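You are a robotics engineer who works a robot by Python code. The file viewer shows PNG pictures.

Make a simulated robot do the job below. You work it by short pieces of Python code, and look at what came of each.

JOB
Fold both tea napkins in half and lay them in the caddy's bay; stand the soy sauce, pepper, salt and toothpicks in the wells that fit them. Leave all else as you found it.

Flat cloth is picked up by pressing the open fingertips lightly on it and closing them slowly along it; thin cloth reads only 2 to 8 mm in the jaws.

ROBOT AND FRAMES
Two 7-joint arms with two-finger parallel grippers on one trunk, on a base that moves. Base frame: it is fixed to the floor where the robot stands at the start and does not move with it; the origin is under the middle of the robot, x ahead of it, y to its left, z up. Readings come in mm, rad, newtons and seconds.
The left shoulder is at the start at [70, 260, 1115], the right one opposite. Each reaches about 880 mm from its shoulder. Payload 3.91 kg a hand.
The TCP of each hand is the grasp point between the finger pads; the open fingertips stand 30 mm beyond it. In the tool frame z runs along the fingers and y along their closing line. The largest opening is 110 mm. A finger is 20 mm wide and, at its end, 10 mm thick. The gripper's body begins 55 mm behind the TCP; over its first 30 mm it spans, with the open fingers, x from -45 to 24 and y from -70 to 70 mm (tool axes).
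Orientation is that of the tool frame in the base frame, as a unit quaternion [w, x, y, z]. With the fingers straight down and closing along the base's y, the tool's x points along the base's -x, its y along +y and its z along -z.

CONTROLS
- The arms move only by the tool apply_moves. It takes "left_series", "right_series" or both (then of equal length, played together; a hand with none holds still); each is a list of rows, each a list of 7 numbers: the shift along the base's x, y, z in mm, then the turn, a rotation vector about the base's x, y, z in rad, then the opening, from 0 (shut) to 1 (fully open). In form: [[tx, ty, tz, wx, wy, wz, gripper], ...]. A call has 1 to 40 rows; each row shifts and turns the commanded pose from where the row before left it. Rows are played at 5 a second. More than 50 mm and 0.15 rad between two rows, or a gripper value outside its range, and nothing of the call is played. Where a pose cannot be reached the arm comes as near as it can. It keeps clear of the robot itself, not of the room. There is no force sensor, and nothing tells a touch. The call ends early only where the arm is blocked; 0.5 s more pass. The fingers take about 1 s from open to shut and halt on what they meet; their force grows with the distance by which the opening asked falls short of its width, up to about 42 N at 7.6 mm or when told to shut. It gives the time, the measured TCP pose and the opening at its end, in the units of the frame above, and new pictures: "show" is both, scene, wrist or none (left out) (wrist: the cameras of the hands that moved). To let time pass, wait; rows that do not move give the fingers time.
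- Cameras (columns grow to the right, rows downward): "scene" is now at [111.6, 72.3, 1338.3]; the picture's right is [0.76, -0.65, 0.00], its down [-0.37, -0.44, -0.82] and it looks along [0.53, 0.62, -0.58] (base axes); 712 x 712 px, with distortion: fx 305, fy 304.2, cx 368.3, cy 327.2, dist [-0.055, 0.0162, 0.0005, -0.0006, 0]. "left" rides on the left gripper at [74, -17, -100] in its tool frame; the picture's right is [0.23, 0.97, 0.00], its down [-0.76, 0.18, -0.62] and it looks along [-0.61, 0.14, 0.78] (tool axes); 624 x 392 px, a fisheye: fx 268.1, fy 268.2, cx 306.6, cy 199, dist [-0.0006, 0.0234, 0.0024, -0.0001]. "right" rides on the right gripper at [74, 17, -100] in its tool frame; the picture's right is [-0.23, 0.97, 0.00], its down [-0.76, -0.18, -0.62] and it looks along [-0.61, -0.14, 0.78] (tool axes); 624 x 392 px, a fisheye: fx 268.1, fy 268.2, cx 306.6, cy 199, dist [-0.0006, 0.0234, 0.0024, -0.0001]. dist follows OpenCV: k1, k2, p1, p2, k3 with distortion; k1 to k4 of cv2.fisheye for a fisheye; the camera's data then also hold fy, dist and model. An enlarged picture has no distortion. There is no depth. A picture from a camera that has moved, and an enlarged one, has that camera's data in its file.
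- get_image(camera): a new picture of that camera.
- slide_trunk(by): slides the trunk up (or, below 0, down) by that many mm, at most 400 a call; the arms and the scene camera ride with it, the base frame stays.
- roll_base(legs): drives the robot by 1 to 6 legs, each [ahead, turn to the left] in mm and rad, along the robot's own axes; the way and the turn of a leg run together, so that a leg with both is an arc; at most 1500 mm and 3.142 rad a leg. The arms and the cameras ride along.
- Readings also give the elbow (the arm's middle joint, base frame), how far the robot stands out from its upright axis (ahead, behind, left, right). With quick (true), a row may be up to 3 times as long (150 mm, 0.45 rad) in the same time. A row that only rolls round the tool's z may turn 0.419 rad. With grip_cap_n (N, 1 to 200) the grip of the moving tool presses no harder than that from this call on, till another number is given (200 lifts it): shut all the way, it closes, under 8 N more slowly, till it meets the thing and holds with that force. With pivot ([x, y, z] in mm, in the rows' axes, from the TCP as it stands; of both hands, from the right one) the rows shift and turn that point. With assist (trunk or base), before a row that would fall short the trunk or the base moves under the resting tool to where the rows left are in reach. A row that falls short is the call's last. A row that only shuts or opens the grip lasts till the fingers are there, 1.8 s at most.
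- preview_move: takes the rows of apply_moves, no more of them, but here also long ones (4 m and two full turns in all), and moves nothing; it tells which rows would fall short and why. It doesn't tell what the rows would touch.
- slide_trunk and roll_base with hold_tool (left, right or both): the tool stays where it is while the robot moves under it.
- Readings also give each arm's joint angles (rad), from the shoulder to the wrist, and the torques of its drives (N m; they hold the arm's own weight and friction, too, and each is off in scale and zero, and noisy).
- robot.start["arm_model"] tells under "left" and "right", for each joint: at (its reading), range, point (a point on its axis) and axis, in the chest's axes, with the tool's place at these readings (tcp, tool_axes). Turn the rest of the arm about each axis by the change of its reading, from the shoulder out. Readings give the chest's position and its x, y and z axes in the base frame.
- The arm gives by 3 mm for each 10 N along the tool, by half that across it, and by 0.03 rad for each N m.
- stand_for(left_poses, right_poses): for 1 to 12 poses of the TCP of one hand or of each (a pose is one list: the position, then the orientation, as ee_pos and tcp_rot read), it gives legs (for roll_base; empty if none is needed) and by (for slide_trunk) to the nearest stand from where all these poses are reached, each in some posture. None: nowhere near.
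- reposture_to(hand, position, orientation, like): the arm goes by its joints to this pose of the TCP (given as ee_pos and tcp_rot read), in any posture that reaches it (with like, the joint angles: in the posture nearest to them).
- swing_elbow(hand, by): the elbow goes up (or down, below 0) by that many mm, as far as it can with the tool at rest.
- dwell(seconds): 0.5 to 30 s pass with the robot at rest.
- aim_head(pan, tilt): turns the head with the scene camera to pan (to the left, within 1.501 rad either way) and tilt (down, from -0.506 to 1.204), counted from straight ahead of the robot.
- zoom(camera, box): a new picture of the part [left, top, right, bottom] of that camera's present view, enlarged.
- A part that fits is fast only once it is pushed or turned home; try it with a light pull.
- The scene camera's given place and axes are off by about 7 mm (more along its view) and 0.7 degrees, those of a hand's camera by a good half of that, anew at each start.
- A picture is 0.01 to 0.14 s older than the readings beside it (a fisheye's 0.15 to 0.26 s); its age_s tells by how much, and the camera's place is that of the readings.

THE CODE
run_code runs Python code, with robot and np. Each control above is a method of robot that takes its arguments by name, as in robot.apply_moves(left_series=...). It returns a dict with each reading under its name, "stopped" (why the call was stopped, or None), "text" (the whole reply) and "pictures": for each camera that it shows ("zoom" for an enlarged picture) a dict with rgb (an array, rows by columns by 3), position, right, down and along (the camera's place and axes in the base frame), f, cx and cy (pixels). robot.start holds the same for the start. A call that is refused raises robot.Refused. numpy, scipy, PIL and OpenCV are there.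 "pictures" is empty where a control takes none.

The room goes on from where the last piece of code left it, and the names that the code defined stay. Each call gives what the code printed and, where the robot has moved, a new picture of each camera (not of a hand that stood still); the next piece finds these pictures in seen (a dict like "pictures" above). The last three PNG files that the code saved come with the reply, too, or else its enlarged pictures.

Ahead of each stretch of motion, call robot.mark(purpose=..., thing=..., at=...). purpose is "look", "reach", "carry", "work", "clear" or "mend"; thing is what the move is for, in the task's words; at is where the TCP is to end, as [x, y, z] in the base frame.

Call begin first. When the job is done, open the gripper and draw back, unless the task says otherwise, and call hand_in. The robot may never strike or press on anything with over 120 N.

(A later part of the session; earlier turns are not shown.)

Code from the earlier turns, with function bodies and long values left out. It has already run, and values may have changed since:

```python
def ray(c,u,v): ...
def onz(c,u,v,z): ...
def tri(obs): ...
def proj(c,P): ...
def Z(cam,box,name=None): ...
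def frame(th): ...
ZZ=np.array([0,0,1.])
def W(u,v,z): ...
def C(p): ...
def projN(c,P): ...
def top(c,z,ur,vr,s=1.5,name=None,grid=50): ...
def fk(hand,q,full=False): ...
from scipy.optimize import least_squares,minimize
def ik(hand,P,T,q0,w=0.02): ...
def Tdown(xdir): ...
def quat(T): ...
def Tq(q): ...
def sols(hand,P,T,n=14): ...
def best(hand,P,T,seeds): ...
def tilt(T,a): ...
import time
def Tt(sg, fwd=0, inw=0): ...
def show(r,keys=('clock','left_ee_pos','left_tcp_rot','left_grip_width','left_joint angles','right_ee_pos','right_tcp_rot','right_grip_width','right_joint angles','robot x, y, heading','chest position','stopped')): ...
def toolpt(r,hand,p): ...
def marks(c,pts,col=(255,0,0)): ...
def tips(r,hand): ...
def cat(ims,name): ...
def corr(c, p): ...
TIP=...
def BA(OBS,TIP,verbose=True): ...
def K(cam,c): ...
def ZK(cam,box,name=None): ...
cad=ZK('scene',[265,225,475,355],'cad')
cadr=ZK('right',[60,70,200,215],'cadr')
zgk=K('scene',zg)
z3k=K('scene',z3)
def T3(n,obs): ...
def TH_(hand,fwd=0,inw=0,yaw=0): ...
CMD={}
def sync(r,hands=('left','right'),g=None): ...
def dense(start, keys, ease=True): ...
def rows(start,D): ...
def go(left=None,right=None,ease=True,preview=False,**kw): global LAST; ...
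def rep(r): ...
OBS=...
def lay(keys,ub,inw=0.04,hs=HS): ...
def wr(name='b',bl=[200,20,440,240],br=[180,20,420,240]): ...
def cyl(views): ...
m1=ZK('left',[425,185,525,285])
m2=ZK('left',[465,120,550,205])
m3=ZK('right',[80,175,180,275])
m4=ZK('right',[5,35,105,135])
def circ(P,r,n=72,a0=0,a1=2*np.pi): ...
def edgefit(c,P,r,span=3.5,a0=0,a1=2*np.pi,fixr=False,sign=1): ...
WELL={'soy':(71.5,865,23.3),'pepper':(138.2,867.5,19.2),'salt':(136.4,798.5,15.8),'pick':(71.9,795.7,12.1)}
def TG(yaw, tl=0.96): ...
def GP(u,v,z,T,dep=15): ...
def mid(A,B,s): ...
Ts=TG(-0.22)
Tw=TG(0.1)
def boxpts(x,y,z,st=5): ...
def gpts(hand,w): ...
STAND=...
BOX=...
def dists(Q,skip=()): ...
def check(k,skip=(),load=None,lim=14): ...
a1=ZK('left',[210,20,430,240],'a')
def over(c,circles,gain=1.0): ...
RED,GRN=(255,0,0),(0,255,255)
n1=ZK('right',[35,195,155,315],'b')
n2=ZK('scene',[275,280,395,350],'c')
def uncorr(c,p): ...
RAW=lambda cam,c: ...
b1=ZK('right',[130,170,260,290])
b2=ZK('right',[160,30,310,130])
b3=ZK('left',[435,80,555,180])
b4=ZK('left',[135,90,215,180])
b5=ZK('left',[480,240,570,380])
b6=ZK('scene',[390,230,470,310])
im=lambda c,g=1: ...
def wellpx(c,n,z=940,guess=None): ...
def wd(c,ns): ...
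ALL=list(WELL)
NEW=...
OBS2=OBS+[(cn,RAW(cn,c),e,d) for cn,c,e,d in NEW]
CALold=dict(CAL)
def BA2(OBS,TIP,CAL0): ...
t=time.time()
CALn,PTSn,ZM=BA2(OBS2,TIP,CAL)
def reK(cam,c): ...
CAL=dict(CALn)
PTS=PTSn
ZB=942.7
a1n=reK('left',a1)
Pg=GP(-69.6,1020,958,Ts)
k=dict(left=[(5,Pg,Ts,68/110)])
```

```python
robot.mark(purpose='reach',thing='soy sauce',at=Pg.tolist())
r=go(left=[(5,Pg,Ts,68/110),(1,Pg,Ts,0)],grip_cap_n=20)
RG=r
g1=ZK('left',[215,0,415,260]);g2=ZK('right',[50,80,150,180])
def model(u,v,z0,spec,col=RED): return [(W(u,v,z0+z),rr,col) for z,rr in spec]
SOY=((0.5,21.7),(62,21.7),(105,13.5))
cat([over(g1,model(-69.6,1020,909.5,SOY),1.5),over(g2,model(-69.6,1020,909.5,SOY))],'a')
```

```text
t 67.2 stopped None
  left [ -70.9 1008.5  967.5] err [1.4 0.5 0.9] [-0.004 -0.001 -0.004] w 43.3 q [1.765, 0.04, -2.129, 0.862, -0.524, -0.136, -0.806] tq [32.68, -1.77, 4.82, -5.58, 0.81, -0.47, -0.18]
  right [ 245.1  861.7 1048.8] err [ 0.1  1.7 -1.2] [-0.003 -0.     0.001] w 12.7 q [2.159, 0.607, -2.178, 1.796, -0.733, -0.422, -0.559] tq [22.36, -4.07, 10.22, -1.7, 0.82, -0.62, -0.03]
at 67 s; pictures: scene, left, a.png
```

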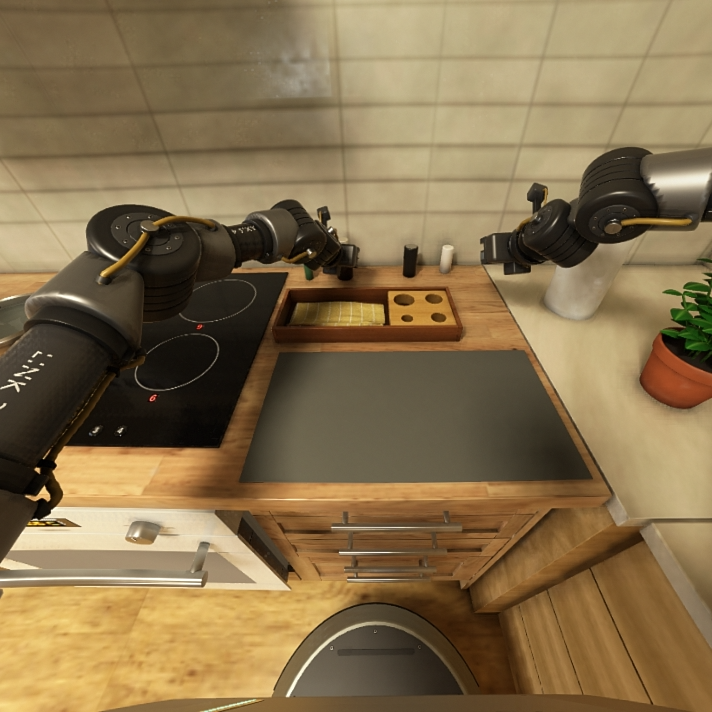

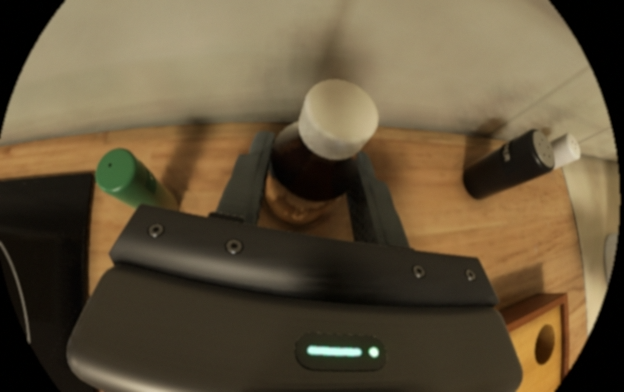

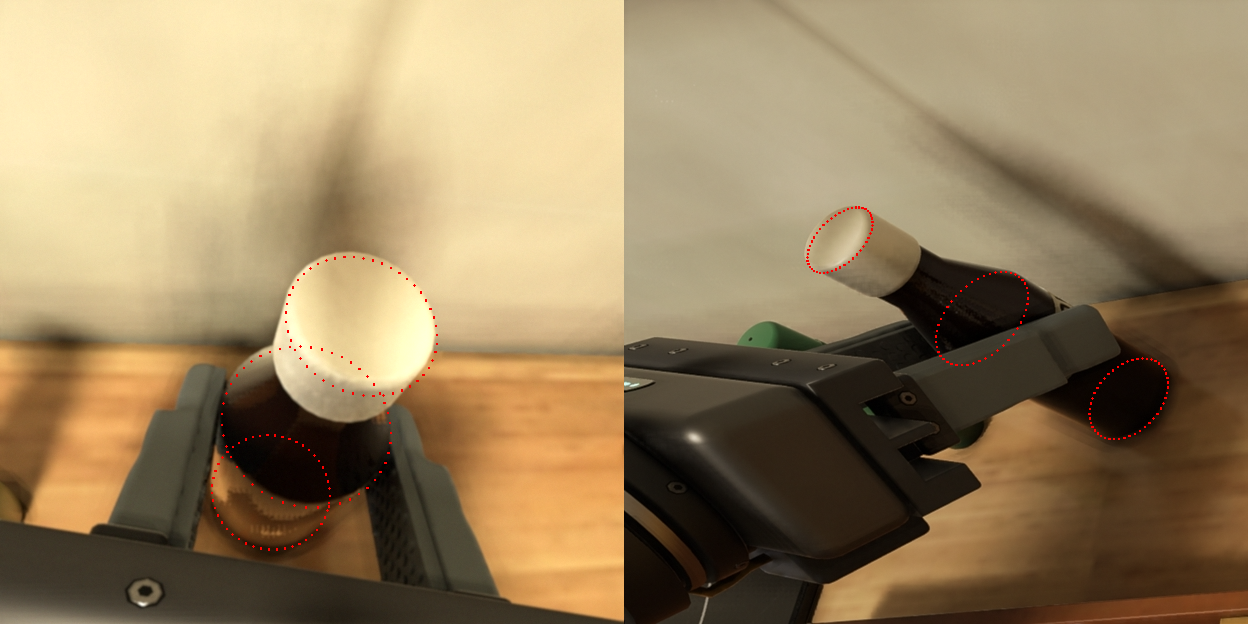

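```python
def inhand(r,h,Pb):
    T=Tq(r[h+'_tcp_rot']);o=T.T@(Pb-np.array(r[h+'_ee_pos']));return o
def loadpts(h,off,T,rr,H):
    ax=T.T@ZZ;e1=np.cross(ax,[0,1,0]);e1/=np.linalg.norm(e1);e2=np.cross(ax,e1);a=np.linspace(0,2*np.pi,24)
    return (h,np.vstack([off+z*ax+rr*(np.cos(a)[:,None]*e1+np.sin(a)[:,None]*e2) for z in np.linspace(0,H,8)]),rr)
off=inhand(RG,'left',W(-69.6,1020.3,909.5));print(off);off[1]=0
BP=lambda u,v,z,T:W(u,v,z)-T@off
wu,wv,_=WELL['soy'];Tp=TG(-0.38)
k=dict(left=[(4,BP(-68,1016,958,Ts),Ts,0),(4,BP(-5,945,982,mid(Ts,Tp,.5)),mid(Ts,Tp,.5),0),(5,BP(wu-2,wv+2,966,Tp),Tp,0),(3,BP(wu,wv,948,Tp),Tp,0)])
check(k,skip=('soy',),load=loadpts('left',off,Ts,21.8,106));p=go(**k,preview=True)
if 'every row' in p['text']:
    robot.mark(purpose='carry',thing='soy sauce',at=BP(wu,wv,916,Tp).tolist())
    r=go(**k)
    g1=ZK('left',[245,140,365,260]);g2=ZK('right',[110,170,220,280]);g3=ZK('scene',[365,250,445,330],'c')
    pb=toolpt(r,'left',off);print('bottom',C(pb))
    cat([over(g1,[(pb,21.7,RED),(W(wu,wv,ZB),23.1,GRN)],1.5),over(g2,[(pb,21.7,RED),(W(wu,wv,ZB),23.1,GRN)],1.3)],'a')
    cat([im(g1,1.5),im(g2,1.3)],'b')
```

```text
[-40.591  -1.427  43.071]
{('load', 'back'): (10.7, 15), ('load', 'block'): (5.0, 15), ('load', 'counter'): (3.8, 0), 'hands': (60.9, 15)}
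left 16 max step 30.9 0.026
every row is in reach
t 71.1 stopped None
  left [  68.1  849.5 1006.5] err [0.9 1.1 0.5] [ 0.     0.    -0.002] w 43.3 q [1.948, -0.012, -1.977, 1.464, -0.768, -0.447, -0.487] tq [30.08, 0.24, 6.37, -4.9, 0.72, -0.8, -0.14]
  right [ 245.9  860.1 1048.9] err [ 0.9  0.1 -1.1] [-0.003  0.001 -0.001] w 12.7 q [2.159, 0.607, -2.178, 1.796, -0.733, -0.422, -0.559] tq [22.47, -4.18, 10.25, -1.65, 0.82, -0.6, -0.03]
bottom [ 72.529 860.7   948.547]
at 71 s; pictures: scene, left, c.png, a.png, b.png
```

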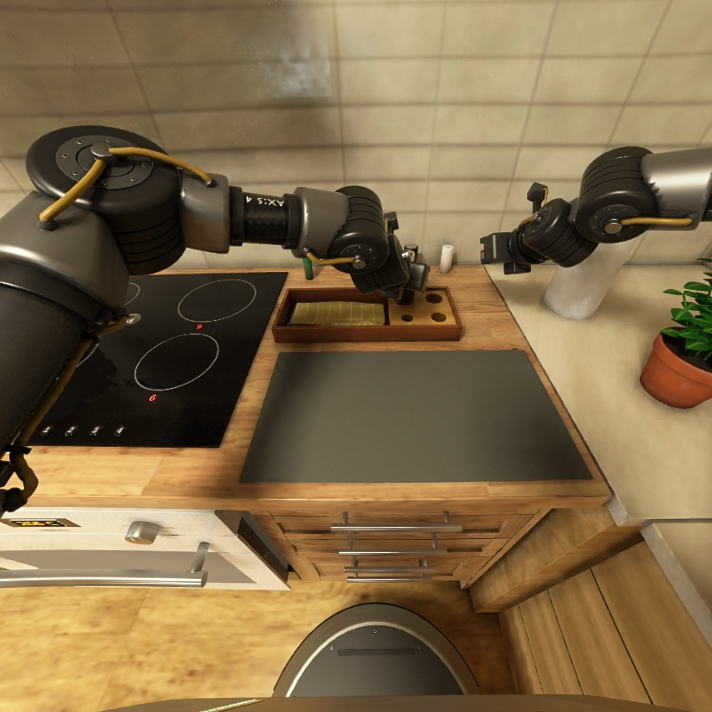

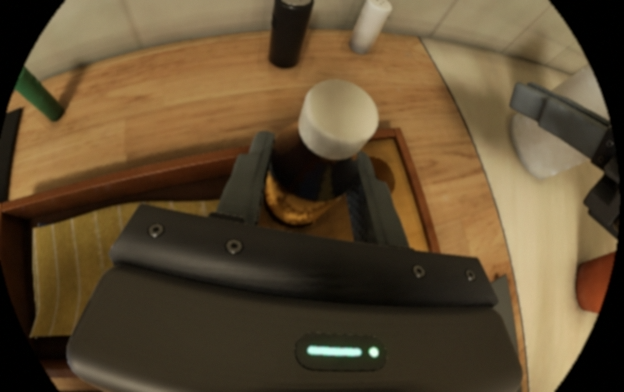

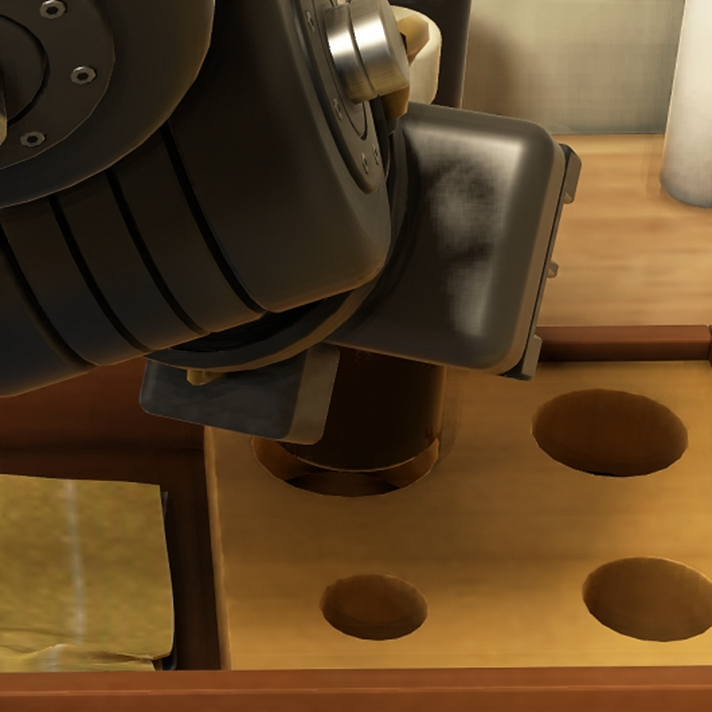

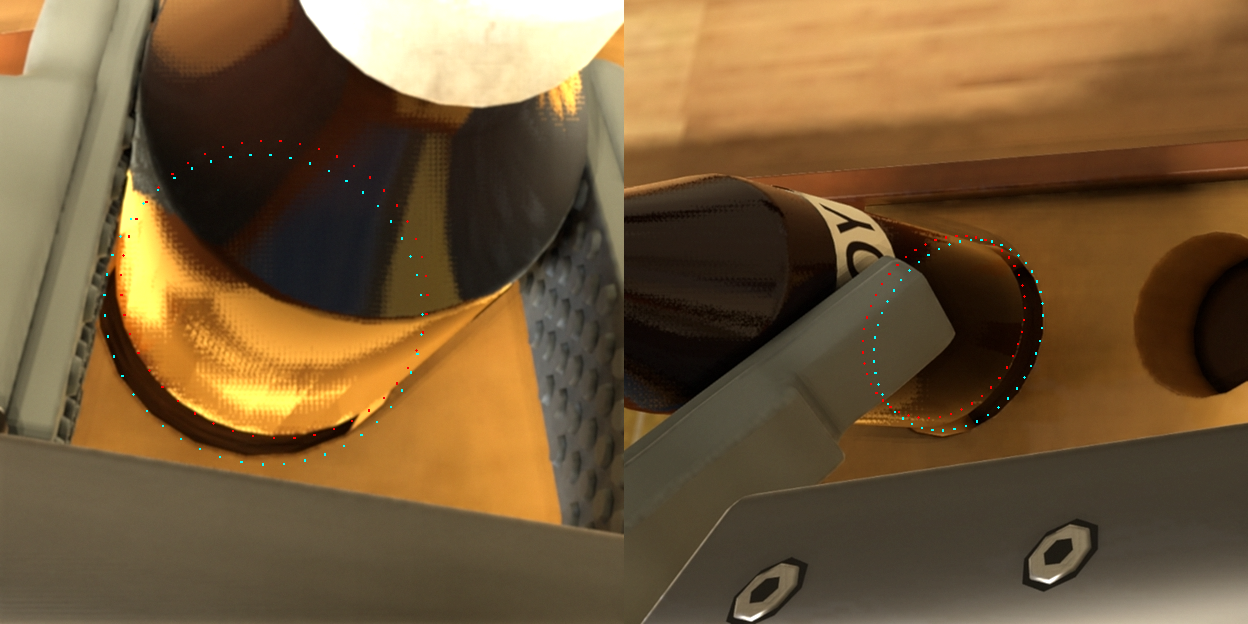

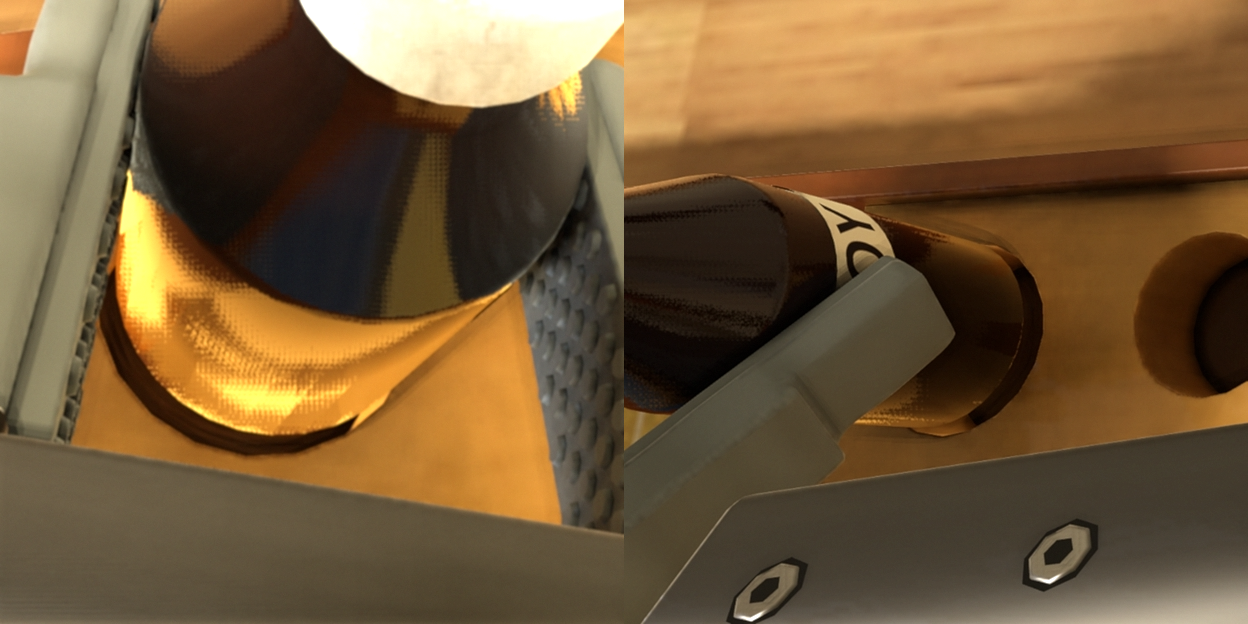

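```python
def fitc(c,px,z,rr):
    P=np.array([C(onz(c,*p,z))[:2] for p in px]);best=None
    for g in [P.mean(0)+rr*.6*np.array(d) for d in ((1,0),(-1,0),(0,1),(0,-1))]:
        s=least_squares(lambda x:np.hypot(*(P-x).T)-rr,g)
        if best is None or s.cost<best.cost:best=s
    return best.x,np.sqrt(np.mean(best.fun**2))
def offs(views,rb,rw,zs):
    for z in zs:
        print(z,[((fitc(c,b,z,rb)[0]-fitc(c,w,ZB,rw)[0]).round(1)) for c,b,w in views])
    print([(fitc(c,w,ZB,rw)[0].round(1),round(fitc(c,w,ZB,rw)[1],2),round(fitc(c,b,zs[1],rb)[1],2)) for c,b,w in views])
offs([(g1,[(122,318),(150,368),(200,417),(250,434),(300,435),(352,417)],[(100,315),(117,372),(150,413),(200,443),(250,454),(300,451),(345,434)]),
(g2,[(376,254),(394,280),(401,320),(392,362),(371,396),(344,416)],[(391,252),(412,285),(419,325),(408,370),(381,408),(346,431),(316,437)]),
(g3,[(300,460),(365,471),(410,460),(437,437)],[(252,447),(275,476),(350,497),(410,486),(439,455)])],21.5,23.05,(947,948.5,950))
```

```text
947 [array([1.4, 0.1]), array([0.2, 0.4]), array([1.5, 3.4])]
948.5 [array([ 1.3, -0.1]), array([1.4, 0.2]), array([1.2, 1.3])]
950 [array([ 1.1, -0.3]), array([ 2.6, -0.1]), array([ 0.8, -0.8])]
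[(array([ 70.9, 861. ]), np.float64(0.13), np.float64(0.19)), (array([ 72. , 858.4]), np.float64(0.41), np.float64(0.31)), (array([ 72. , 860.5]), np.float64(0.25), np.float64(0.17))]
at 71 s; pictures: none, as the robot has not moved
```

```python
b1n=reK('right',b1)
cw=fitc(b1n,[(115,330),(180,408),(274,300),(210,227),(140,265),(250,368)],ZB,23.05)[0]
for z in (912,914,916,918,920): print(z,[round(np.hypot(*(C(onz(b1n,*p,z))[:2]-cw)),1) for p in [(191,335),(216,280),(203,382)]])
tu,tv=wu-1.3,wv
r=go(left=[(2,BP(tu,tv,945.5,Tp),Tp,0),(3,BP(tu,tv,936,Tp),Tp,0),(4,BP(tu,tv,917.5,Tp),Tp,0)])
print(C(toolpt(r,'left',off)))
g1=ZK('left',[215,60,415,260]);g2=ZK('right',[90,150,240,290]);cat([im(g1,1.5),im(g2,1.3)],'b')
```

```text
912 [np.float64(27.3), np.float64(26.5), np.float64(25.4)]
914 [np.float64(25.5), np.float64(24.8), np.float64(24.1)]
916 [np.float64(23.7), np.float64(23.2), np.float64(22.9)]
918 [np.float64(22.0), np.float64(21.6), np.float64(21.7)]
920 [np.float64(20.2), np.float64(20.0), np.float64(20.6)]
t 73.4 stopped None
  left [ 65.7 848.3 975. ] err [-0.2 -0.2 -0.5] [-0.002  0.    -0.003] w 43.3 q [1.908, -0.017, -2.019, 1.471, -0.723, -0.487, -0.489] tq [29.78, -0.66, 6.17, -4.93, 0.58, -0.78, -0.07]
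  right [ 245.9  860.2 1048.9] err [ 0.9  0.2 -1.1] [-0.003  0.001 -0.001] w 12.7 q [2.161, 0.606, -2.178, 1.794, -0.733, -0.421, -0.559] tq [22.1, -4.34, 10.16, -1.69, 0.85, -0.64, -0.04]
[ 70.155 859.274 917.021]
at 73 s; pictures: scene, left, b.png
```

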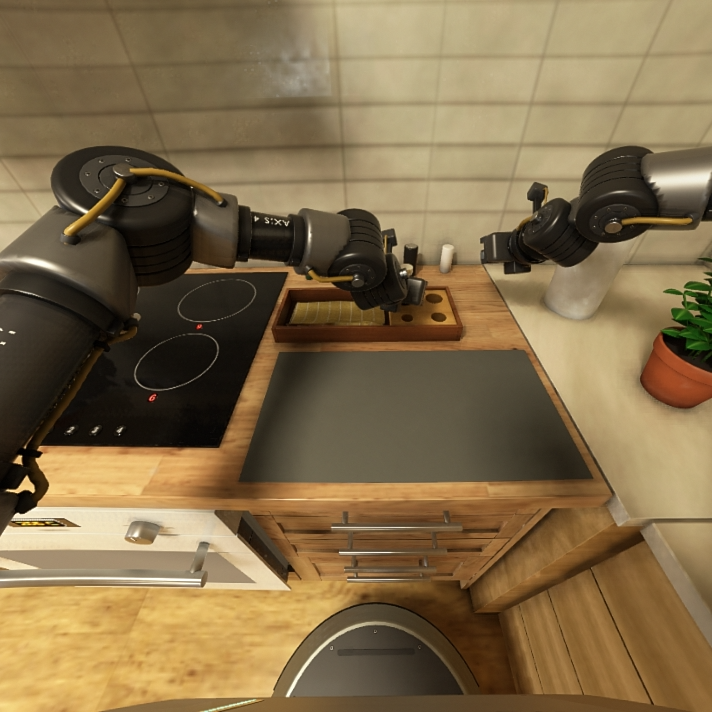

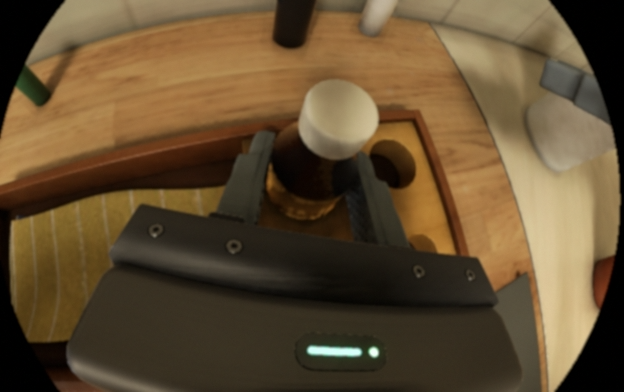

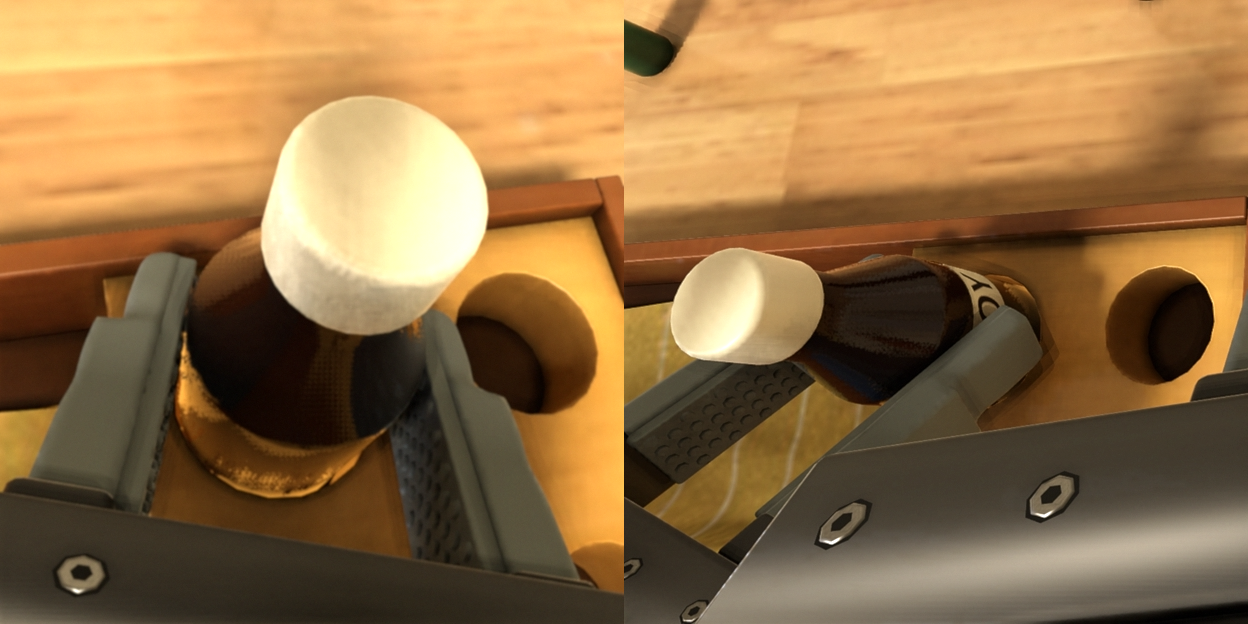

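```python
Pe=BP(tu,tv,916.3,Tp)
robot.mark(purpose='clear',thing='soy sauce',at=(Pe-70*Tp[:,2]).tolist())
r=go(left=[(1,Pe,Tp,0),(1,Pe,Tp,60/110)],ease=False)
STAND['soy']=[71.6,859.6,22,916,995];STAND['cap']=[71.6,859.6,14,916,1023]
Tk=TG(-0.12);Tq_=TG(0.38)
Pk=GP(-164,1014,962,Tk);Pp=GP(102.9,1025.8,966,Tq_)
k=dict(left=[(4,Pe-60*Tp[:,2],Tp,60/110),(4,W(-50,820,1035),mid(Tp,Tk,.4),55/110),(5,Pk-90*Tk[:,2]+W(4,0,0),Tk,46/110),(3,Pk-50*Tk[:,2],Tk,46/110)],
 right=[(4,*CMD['right']),(4,W(222,885,1056),mid(Tw,Tq_,.4),30/110),(5,Pp-80*Tq_[:,2]+W(6,4,6),Tq_,59/110),(3,Pp-48*Tq_[:,2],Tq_,59/110)])
check(k,lim=20);p=go(**k,preview=True)
offp=Tq_.T@(W(102.9,1025.8,909.5)-Pp)
Tw2=TG(0.3);BPp=lambda u,v,z,T:W(u,v,z)-T@offp
kk=dict(left=k['left']+[(20,*k['left'][-1][1:])],right=k['right']+[(4,Pp,Tq_,59/110),(4,BPp(108,1022,958,Tq_),Tq_,35/110),(4,BPp(148,950,985,Tq_),Tq_,35/110),(4,BPp(142,866,966,Tw2),Tw2,35/110),(4,BPp(137.6,862,916,Tw2),Tw2,47/110)])
check(kk,lim=20);p=go(**kk,preview=True)
```

```text
t 74.0 stopped None
  left [ 66.8 848.7 973.7] err [ 1.   0.3 -0.6] [-0.002  0.    -0.003] w 60.3 q [1.904, -0.019, -2.021, 1.468, -0.721, -0.489, -0.49] tq [28.13, -0.21, 5.6, -3.88, 0.6, -0.65, -0.12]
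  right [ 246.   859.9 1049. ] err [ 1.  -0.1 -1. ] [-0.003 -0.     0.001] w 12.7 q [2.161, 0.606, -2.178, 1.794, -0.733, -0.421, -0.559] tq [22.16, -3.97, 10.31, -1.64, 0.85, -0.62, -0.03]
{('left', 'soy'): (6.2, 1), ('left', 'cap'): (14.2, 1), ('left', 'back'): (17.5, 0), ('left', 'block'): (9.8, 0), ('right', 'pepper'): (18.9, 15), ('right', 'cap'): (11.2, 15), 'hands': (71.7, 0)}
left 16 max step 40.4 0.041
right 16 max step 28.1 0.044
every row is in reach
{('left', 'soy'): (6.2, 1), ('left', 'cap'): (14.2, 1), ('left', 'back'): (17.5, 0), ('left', 'block'): (9.8, 0), ('right', 'soy'): (7.4, 35), ('right', 'pepper'): (1.0, 22), ('right', 'cap'): (10.3, 16), ('right', 'back'): (15.3, 35), ('right', 'rw'): (6.7, 35), ('right', 'block'): (12.7, 35), ('right', 'wall'): (14.8, 19), 'hands': (71.7, 0)}
left 36 max step 40.4 0.041
right 36 max step 28.1 0.044
every row is in reach
at 74 s; pictures: scene, left
```

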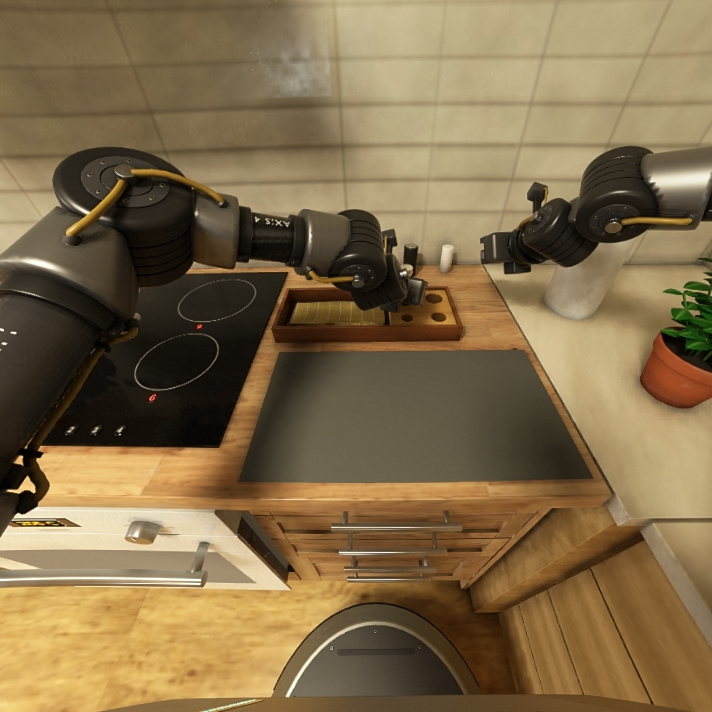

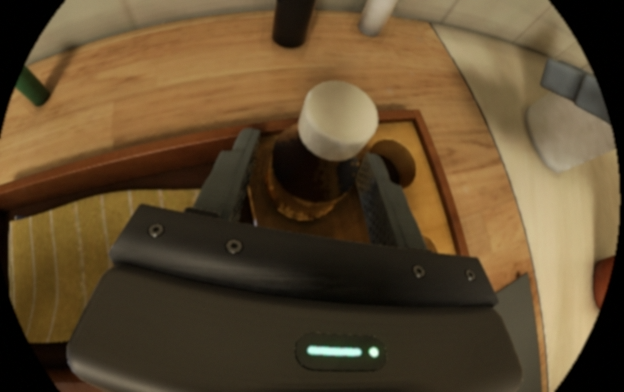

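```python
BOX['wall']=((-900,900),(1076,1300),3000)
Tq_=TG(0.5,0.91);Pp=GP(102.9,1025.8,968,Tq_)
k['right']=[(4,*CMD['right']),(4,W(228,890,1058),mid(Tw,Tq_,.4),30/110),(5,Pp-80*Tq_[:,2]+W(6,4,6),Tq_,57/110),(3,Pp-48*Tq_[:,2],Tq_,57/110)]
kk=dict(left=k['left']+[(4,*k['left'][-1][1:])],right=k['right']+[(4,Pp,Tq_,57/110)])
check(kk,lim=30);p=go(**kk,preview=True)
if 'every row' in p['text']:
    robot.mark(purpose='reach',thing='pepper',at=Pp.tolist())
    r=go(**k)
    g1=ZK('right',[200,30,400,230]);g2=ZK('left',[230,30,410,210]);g3=ZK('scene',[350,210,480,340],'c')
    PEP=((0.5,17.5),(80,17.5));PICK=((0.5,10.7),(73,10.7));SALT=((.5,14.3),(70,14.3))
    cat([over(g1,model(102.9,1025.8,909.5,PEP),1.3),over(g2,model(-164,1014,909.5,PICK),1.3)],'a')
```

```text
{('left', 'soy'): (6.2, 1), ('left', 'pick'): (22.7, 19), ('left', 'cap'): (14.2, 1), ('left', 'front'): (22.3, 0), ('left', 'back'): (17.5, 0), ('left', 'block'): (9.8, 0), ('left', 'nap'): (22.8, 0), ('right', 'pepper'): (10.4, 17), ('right', 'cap'): (25.1, 16), ('right', 'wall'): (16.0, 19), 'hands': (71.7, 0)}
left 20 max step 40.4 0.041
right 20 max step 28.0 0.063
every row is in reach
t 77.7 stopped None
  left [-169.5  962.3  998.1] err [ 0.9  1.2 -1.2] [ 0.003 -0.005 -0.011] w 46.4 q [1.901, 0.33, -2.093, 1.295, -0.62, -0.326, -0.723] tq [30.54, -1.97, 5.69, -4.49, 0.87, -0.63, -0.09]
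  right [ 128.4  981.  1006.1] err [ 1.7 -1.2 -0.6] [-0.003  0.001  0.003] w 56.2 q [1.874, 0.29, -2.124, 1.075, -0.428, 0.094, -1.037] tq [28.88, 0.46, 9.16, -1.79, 1.3, -0.46, -0.01]
at 78 s; pictures: scene, right, left, c.png, a.png
```

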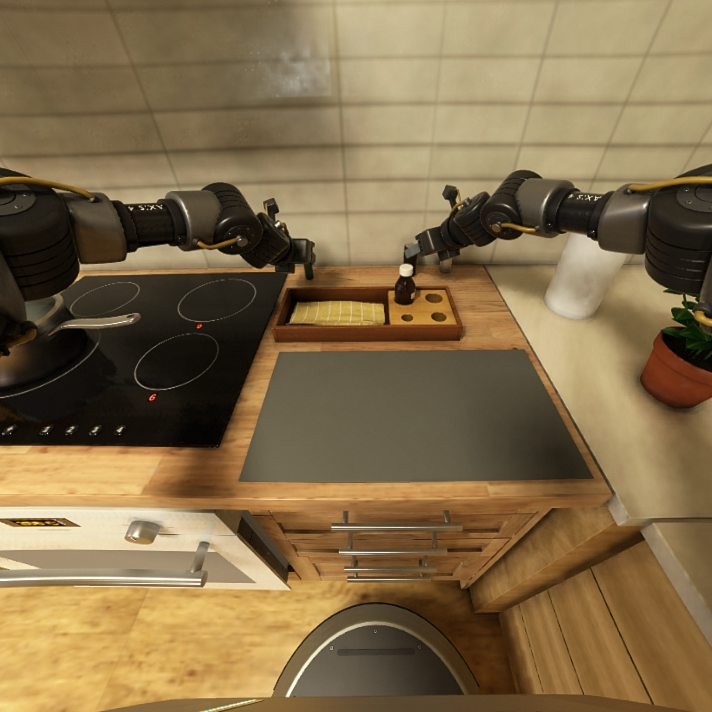

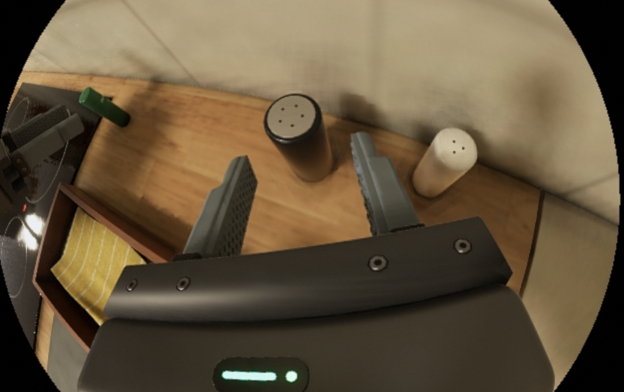

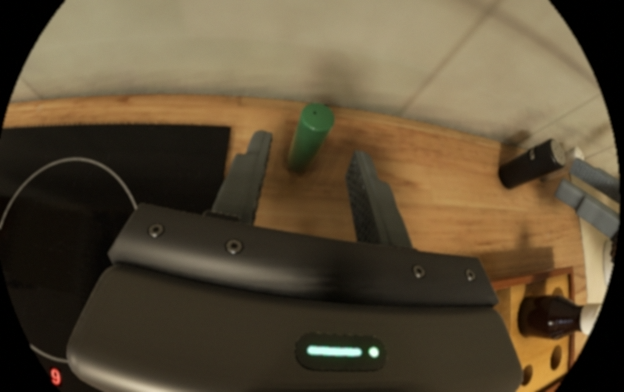

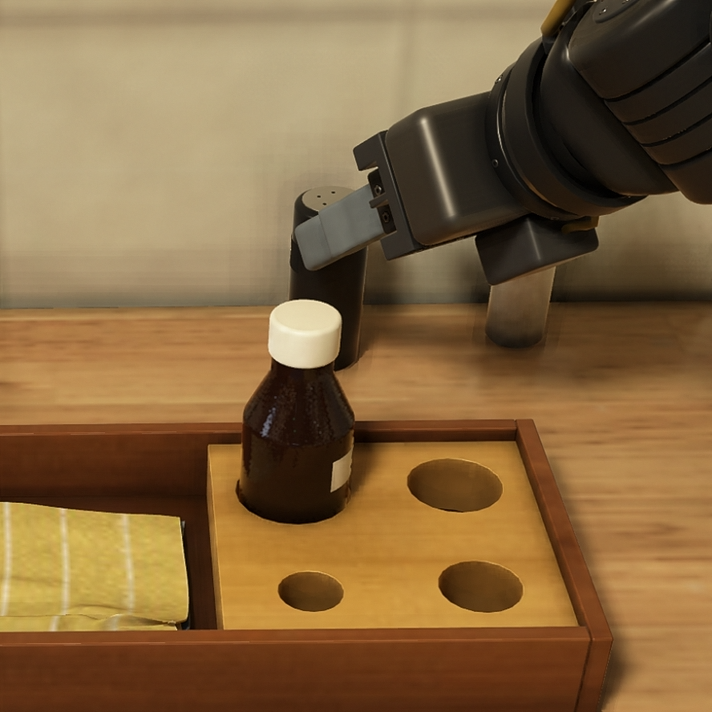

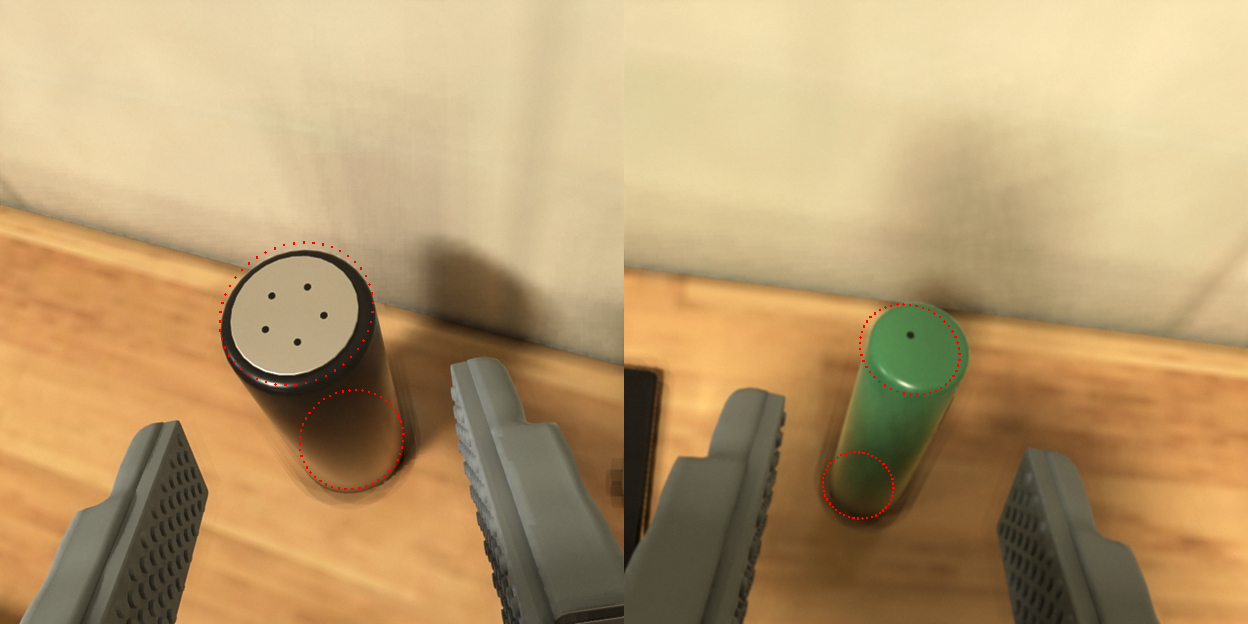

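```python
pt=C(onz(g1,293,313.6,991.6));print(pt, C(onz(g2,293,346,983.7)))
pu,pv=pt[:2]
Pp=GP(pu,pv,968,Tq_)-W(0.8,-0.5,0)
robot.mark(purpose='reach',thing='pepper',at=Pp.tolist())
r=go(right=[(5,Pp,Tq_,57/110),(1,Pp,Tq_,0)],grip_cap_n=20)
RG=r
g1=ZK('right',[210,70,390,250]);g2=ZK('left',[480,115,600,225])
cat([over(g1,model(pu,pv,909.5,PEP),1.3),over(g2,model(pu,pv,909.5,PEP),1.3)],'a')
```

```text
[ 103.592 1024.369  991.6  ] [-162.843 1014.03   983.7  ]
t 80.9 stopped None
  left [-169.6  962.3  998.1] err [ 0.8  1.1 -1.2] [ 0.001 -0.005 -0.009] w 46.4 q [1.901, 0.332, -2.093, 1.297, -0.62, -0.326, -0.723] tq [31.11, -2.58, 6.05, -4.21, 0.79, -0.52, -0.18]
  right [ 110.1 1014.5  976.5] err [ 1.6  0.  -0.7] [-0.003 -0.     0.004] w 34.7 q [1.768, 0.161, -2.138, 0.799, -0.391, 0.199, -1.077] tq [29.69, 0.88, 7.54, -1.7, 1.17, -0.23, 0.01]
at 81 s; pictures: scene, right, a.png
```

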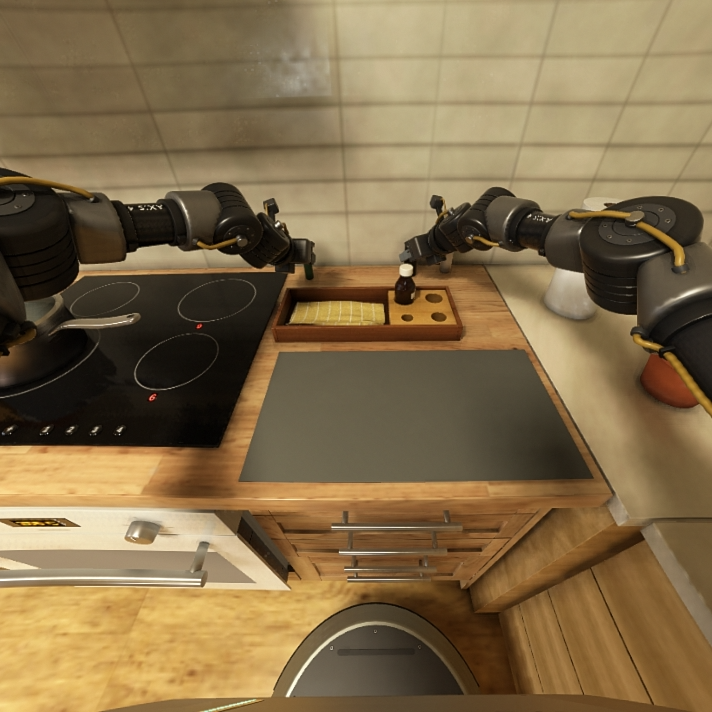

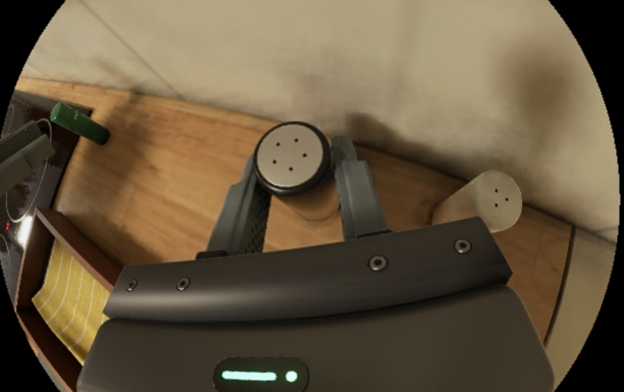

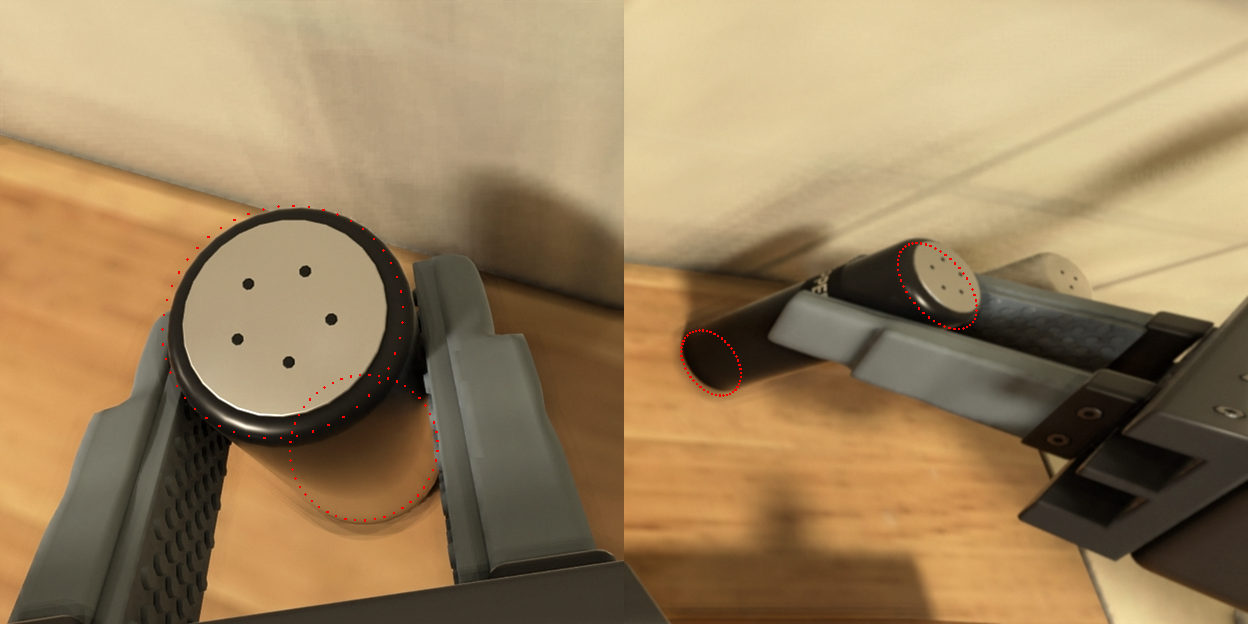

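```python
pt=C(onz(g1,282,315,991.6));pbm=fitc(g1,[(330,518),(365,524),(405,514),(436,487)],910.5,17.0);print(pt,pbm)
off=inhand(RG,'right',W(pt[0],pt[1],909.5));print(off)
wu,wv,_=WELL['pepper'];Tp=TG(0.4,0.91)
k=dict(right=[(4,BP(108,1020,958,Tq_),Tq_,0),(4,BP(150,948,982,Tq_),Tq_,0),(4,BP(wu+5,wv+4,966,Tp),Tp,0),(3,BP(wu-.8,wv,948.5,Tp),Tp,0)])
check(k,skip=('pepper',),load=loadpts('right',off,Tq_,17.5,82),lim=20);p=go(**k,preview=True)
if 'every row' in p['text']:
    robot.mark(purpose='carry',thing='pepper',at=BP(wu,wv,916,Tp).tolist())
    r=go(**k)
    g1=ZK('right',[260,150,360,250]);g3=ZK('scene',[400,260,470,330])
    pb=toolpt(r,'right',off);print('bottom',C(pb))
    cat([over(g1,[(pb,17.4,RED),(W(wu,wv,ZB),19.1,GRN)],1.3),over(g3,[(pb,17.4,RED),(W(wu,wv,ZB),19.1,GRN)],1.3)],'a')
    cat([im(g1,1.3),im(g3,1.3)],'b')
```

```text
[ 104.552 1024.317  991.6  ] (array([ 105.727, 1023.2  ]), np.float64(0.47292571631119057))
[-45.819   0.002  50.169]
{('right', 'soy'): (13.4, 14), ('right', 'cap'): (19.9, 14), ('load', 'back'): (12.5, 13), ('load', 'rw'): (13.0, 13), ('load', 'block'): (5.5, 14), ('load', 'counter'): (5.2, 0), 'hands': (169.8, 0)}
right 15 max step 27.3 0.034
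every row is in reach
t 84.4 stopped None
  left [-169.5  962.4  998. ] err [ 0.8  1.3 -1.3] [ 0.001 -0.005 -0.009] w 46.4 q [1.899, 0.332, -2.093, 1.297, -0.618, -0.328, -0.723] tq [31.16, -2.17, 5.73, -4.48, 0.83, -0.53, -0.1]
  right [ 141.8  852.  1016. ] err [0.5 0.5 0.5] [0.001 0.003 0.003] w 34.7 q [2.051, 0.504, -2.117, 1.766, -0.581, -0.332, -0.752] tq [24.46, -1.18, 10.95, -1.52, 1.11, -0.55, -0.05]
bottom [137.128 862.582 949.056]
at 84 s; pictures: scene, right, a.png, b.png
```

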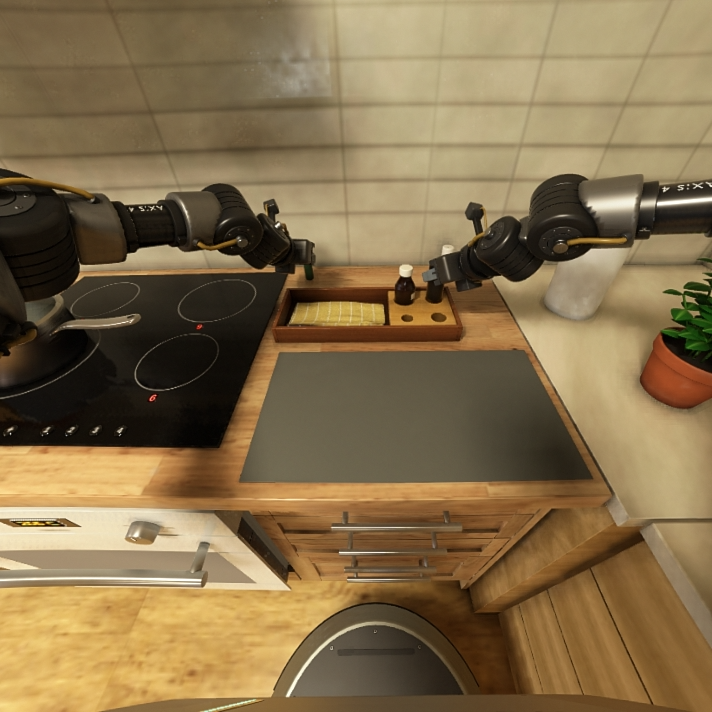

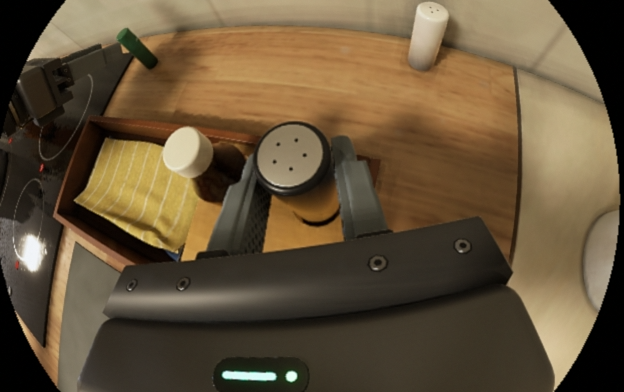

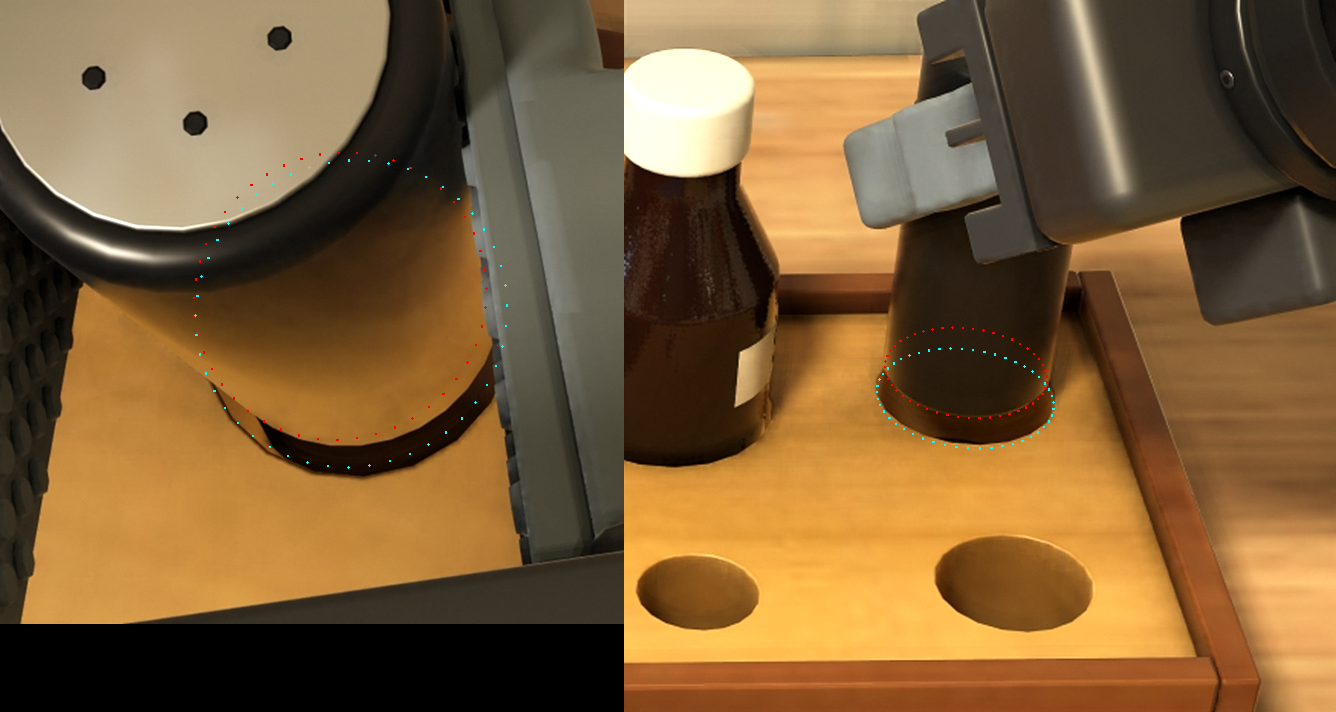

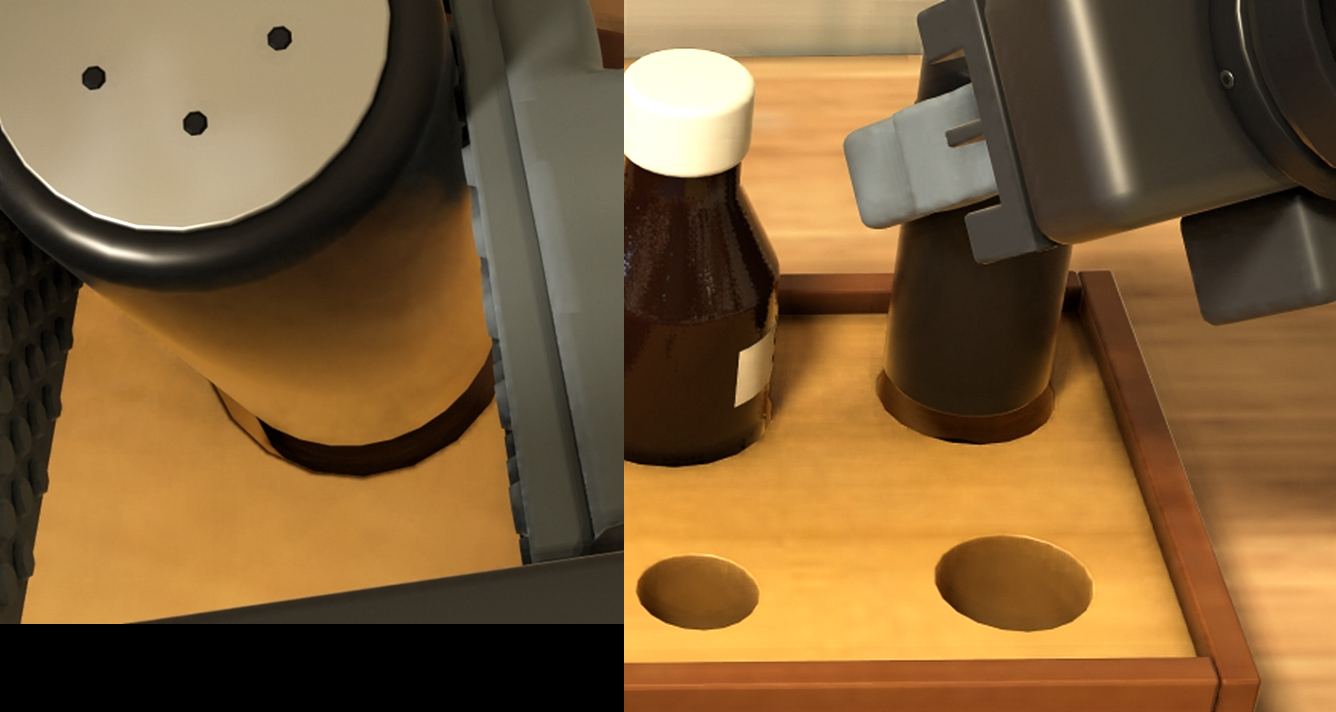

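```python
vw=[(g1,[(257,417),(290,437),(335,446),(390,439),(440,414),(475,378),(491,350)],[(212,385),(235,422),(270,455),(315,473),(362,477),(412,466),(458,440),(492,402)]),
(g3,[(262,372),(285,399),(346,416),(396,409),(425,385)],[(253,385),(268,415),(310,438),(356,444),(400,436),(429,410)])]
offs(vw,17.2,19.05,(947.5,949,950.5))
def solve(vw,rb,rw):
    zs=np.arange(944,954,.1);D=[[fitc(c,b,z,rb)[0]-fitc(c,w,ZB,rw)[0] for c,b,w in vw] for z in zs[::5]]
    e=[np.std(d,axis=0).sum() for d in D];i=int(np.argmin(e));return zs[::5][i],np.array(D[i])
zb_,d=solve(vw,17.2,19.05);print(zb_,d)
d=d.mean(0)
if np.linalg.norm(d)<2.5:
    tu,tv=wu-.8-d[0],wv-d[1]
    r=go(right=[(2,BP(tu,tv,945.5,Tp),Tp,0),(3,BP(tu,tv,936,Tp),Tp,0),(4,BP(tu,tv,916.8,Tp),Tp,0)])
    print(C(toolpt(r,'right',off)))
    g1=ZK('right',[190,90,390,270]);g3=ZK('scene',[385,250,475,340]);cat([im(g1,1.3),im(g3,1.3)],'b')
```

```text
947.5 [array([-0.2,  1.1]), array([-0.1,  1.5])]
949 [array([0., 1.]), array([-0.6, -0.6])]
950.5 [array([0.2, 0.8]), array([-1.2, -2.7])]
[(array([138.8, 860.9]), np.float64(0.11), np.float64(0.18)), (array([138. , 863.6]), np.float64(0.1), np.float64(0.35))]
948.0000000000009 [[-0.116  1.07 ]
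 [-0.261  0.765]]
t 86.6 stopped None
  left [-169.7  962.1  998.3] err [ 0.7  0.9 -1. ] [ 0.003 -0.005 -0.011] w 46.4 q [1.899, 0.332, -2.093, 1.297, -0.62, -0.326, -0.723] tq [31.39, -2.16, 5.87, -4.31, 0.83, -0.58, -0.13]
  right [142.4 850.7 984. ] err [0.9 0.2 0.2] [0.002 0.003 0.004] w 34.7 q [2.005, 0.503, -2.152, 1.775, -0.524, -0.384, -0.775] tq [22.33, -2.75, 10.03, -0.98, 0.95, -0.24, -0.03]
[137.758 861.365 917.064]
at 87 s; pictures: scene, right, b.png
```

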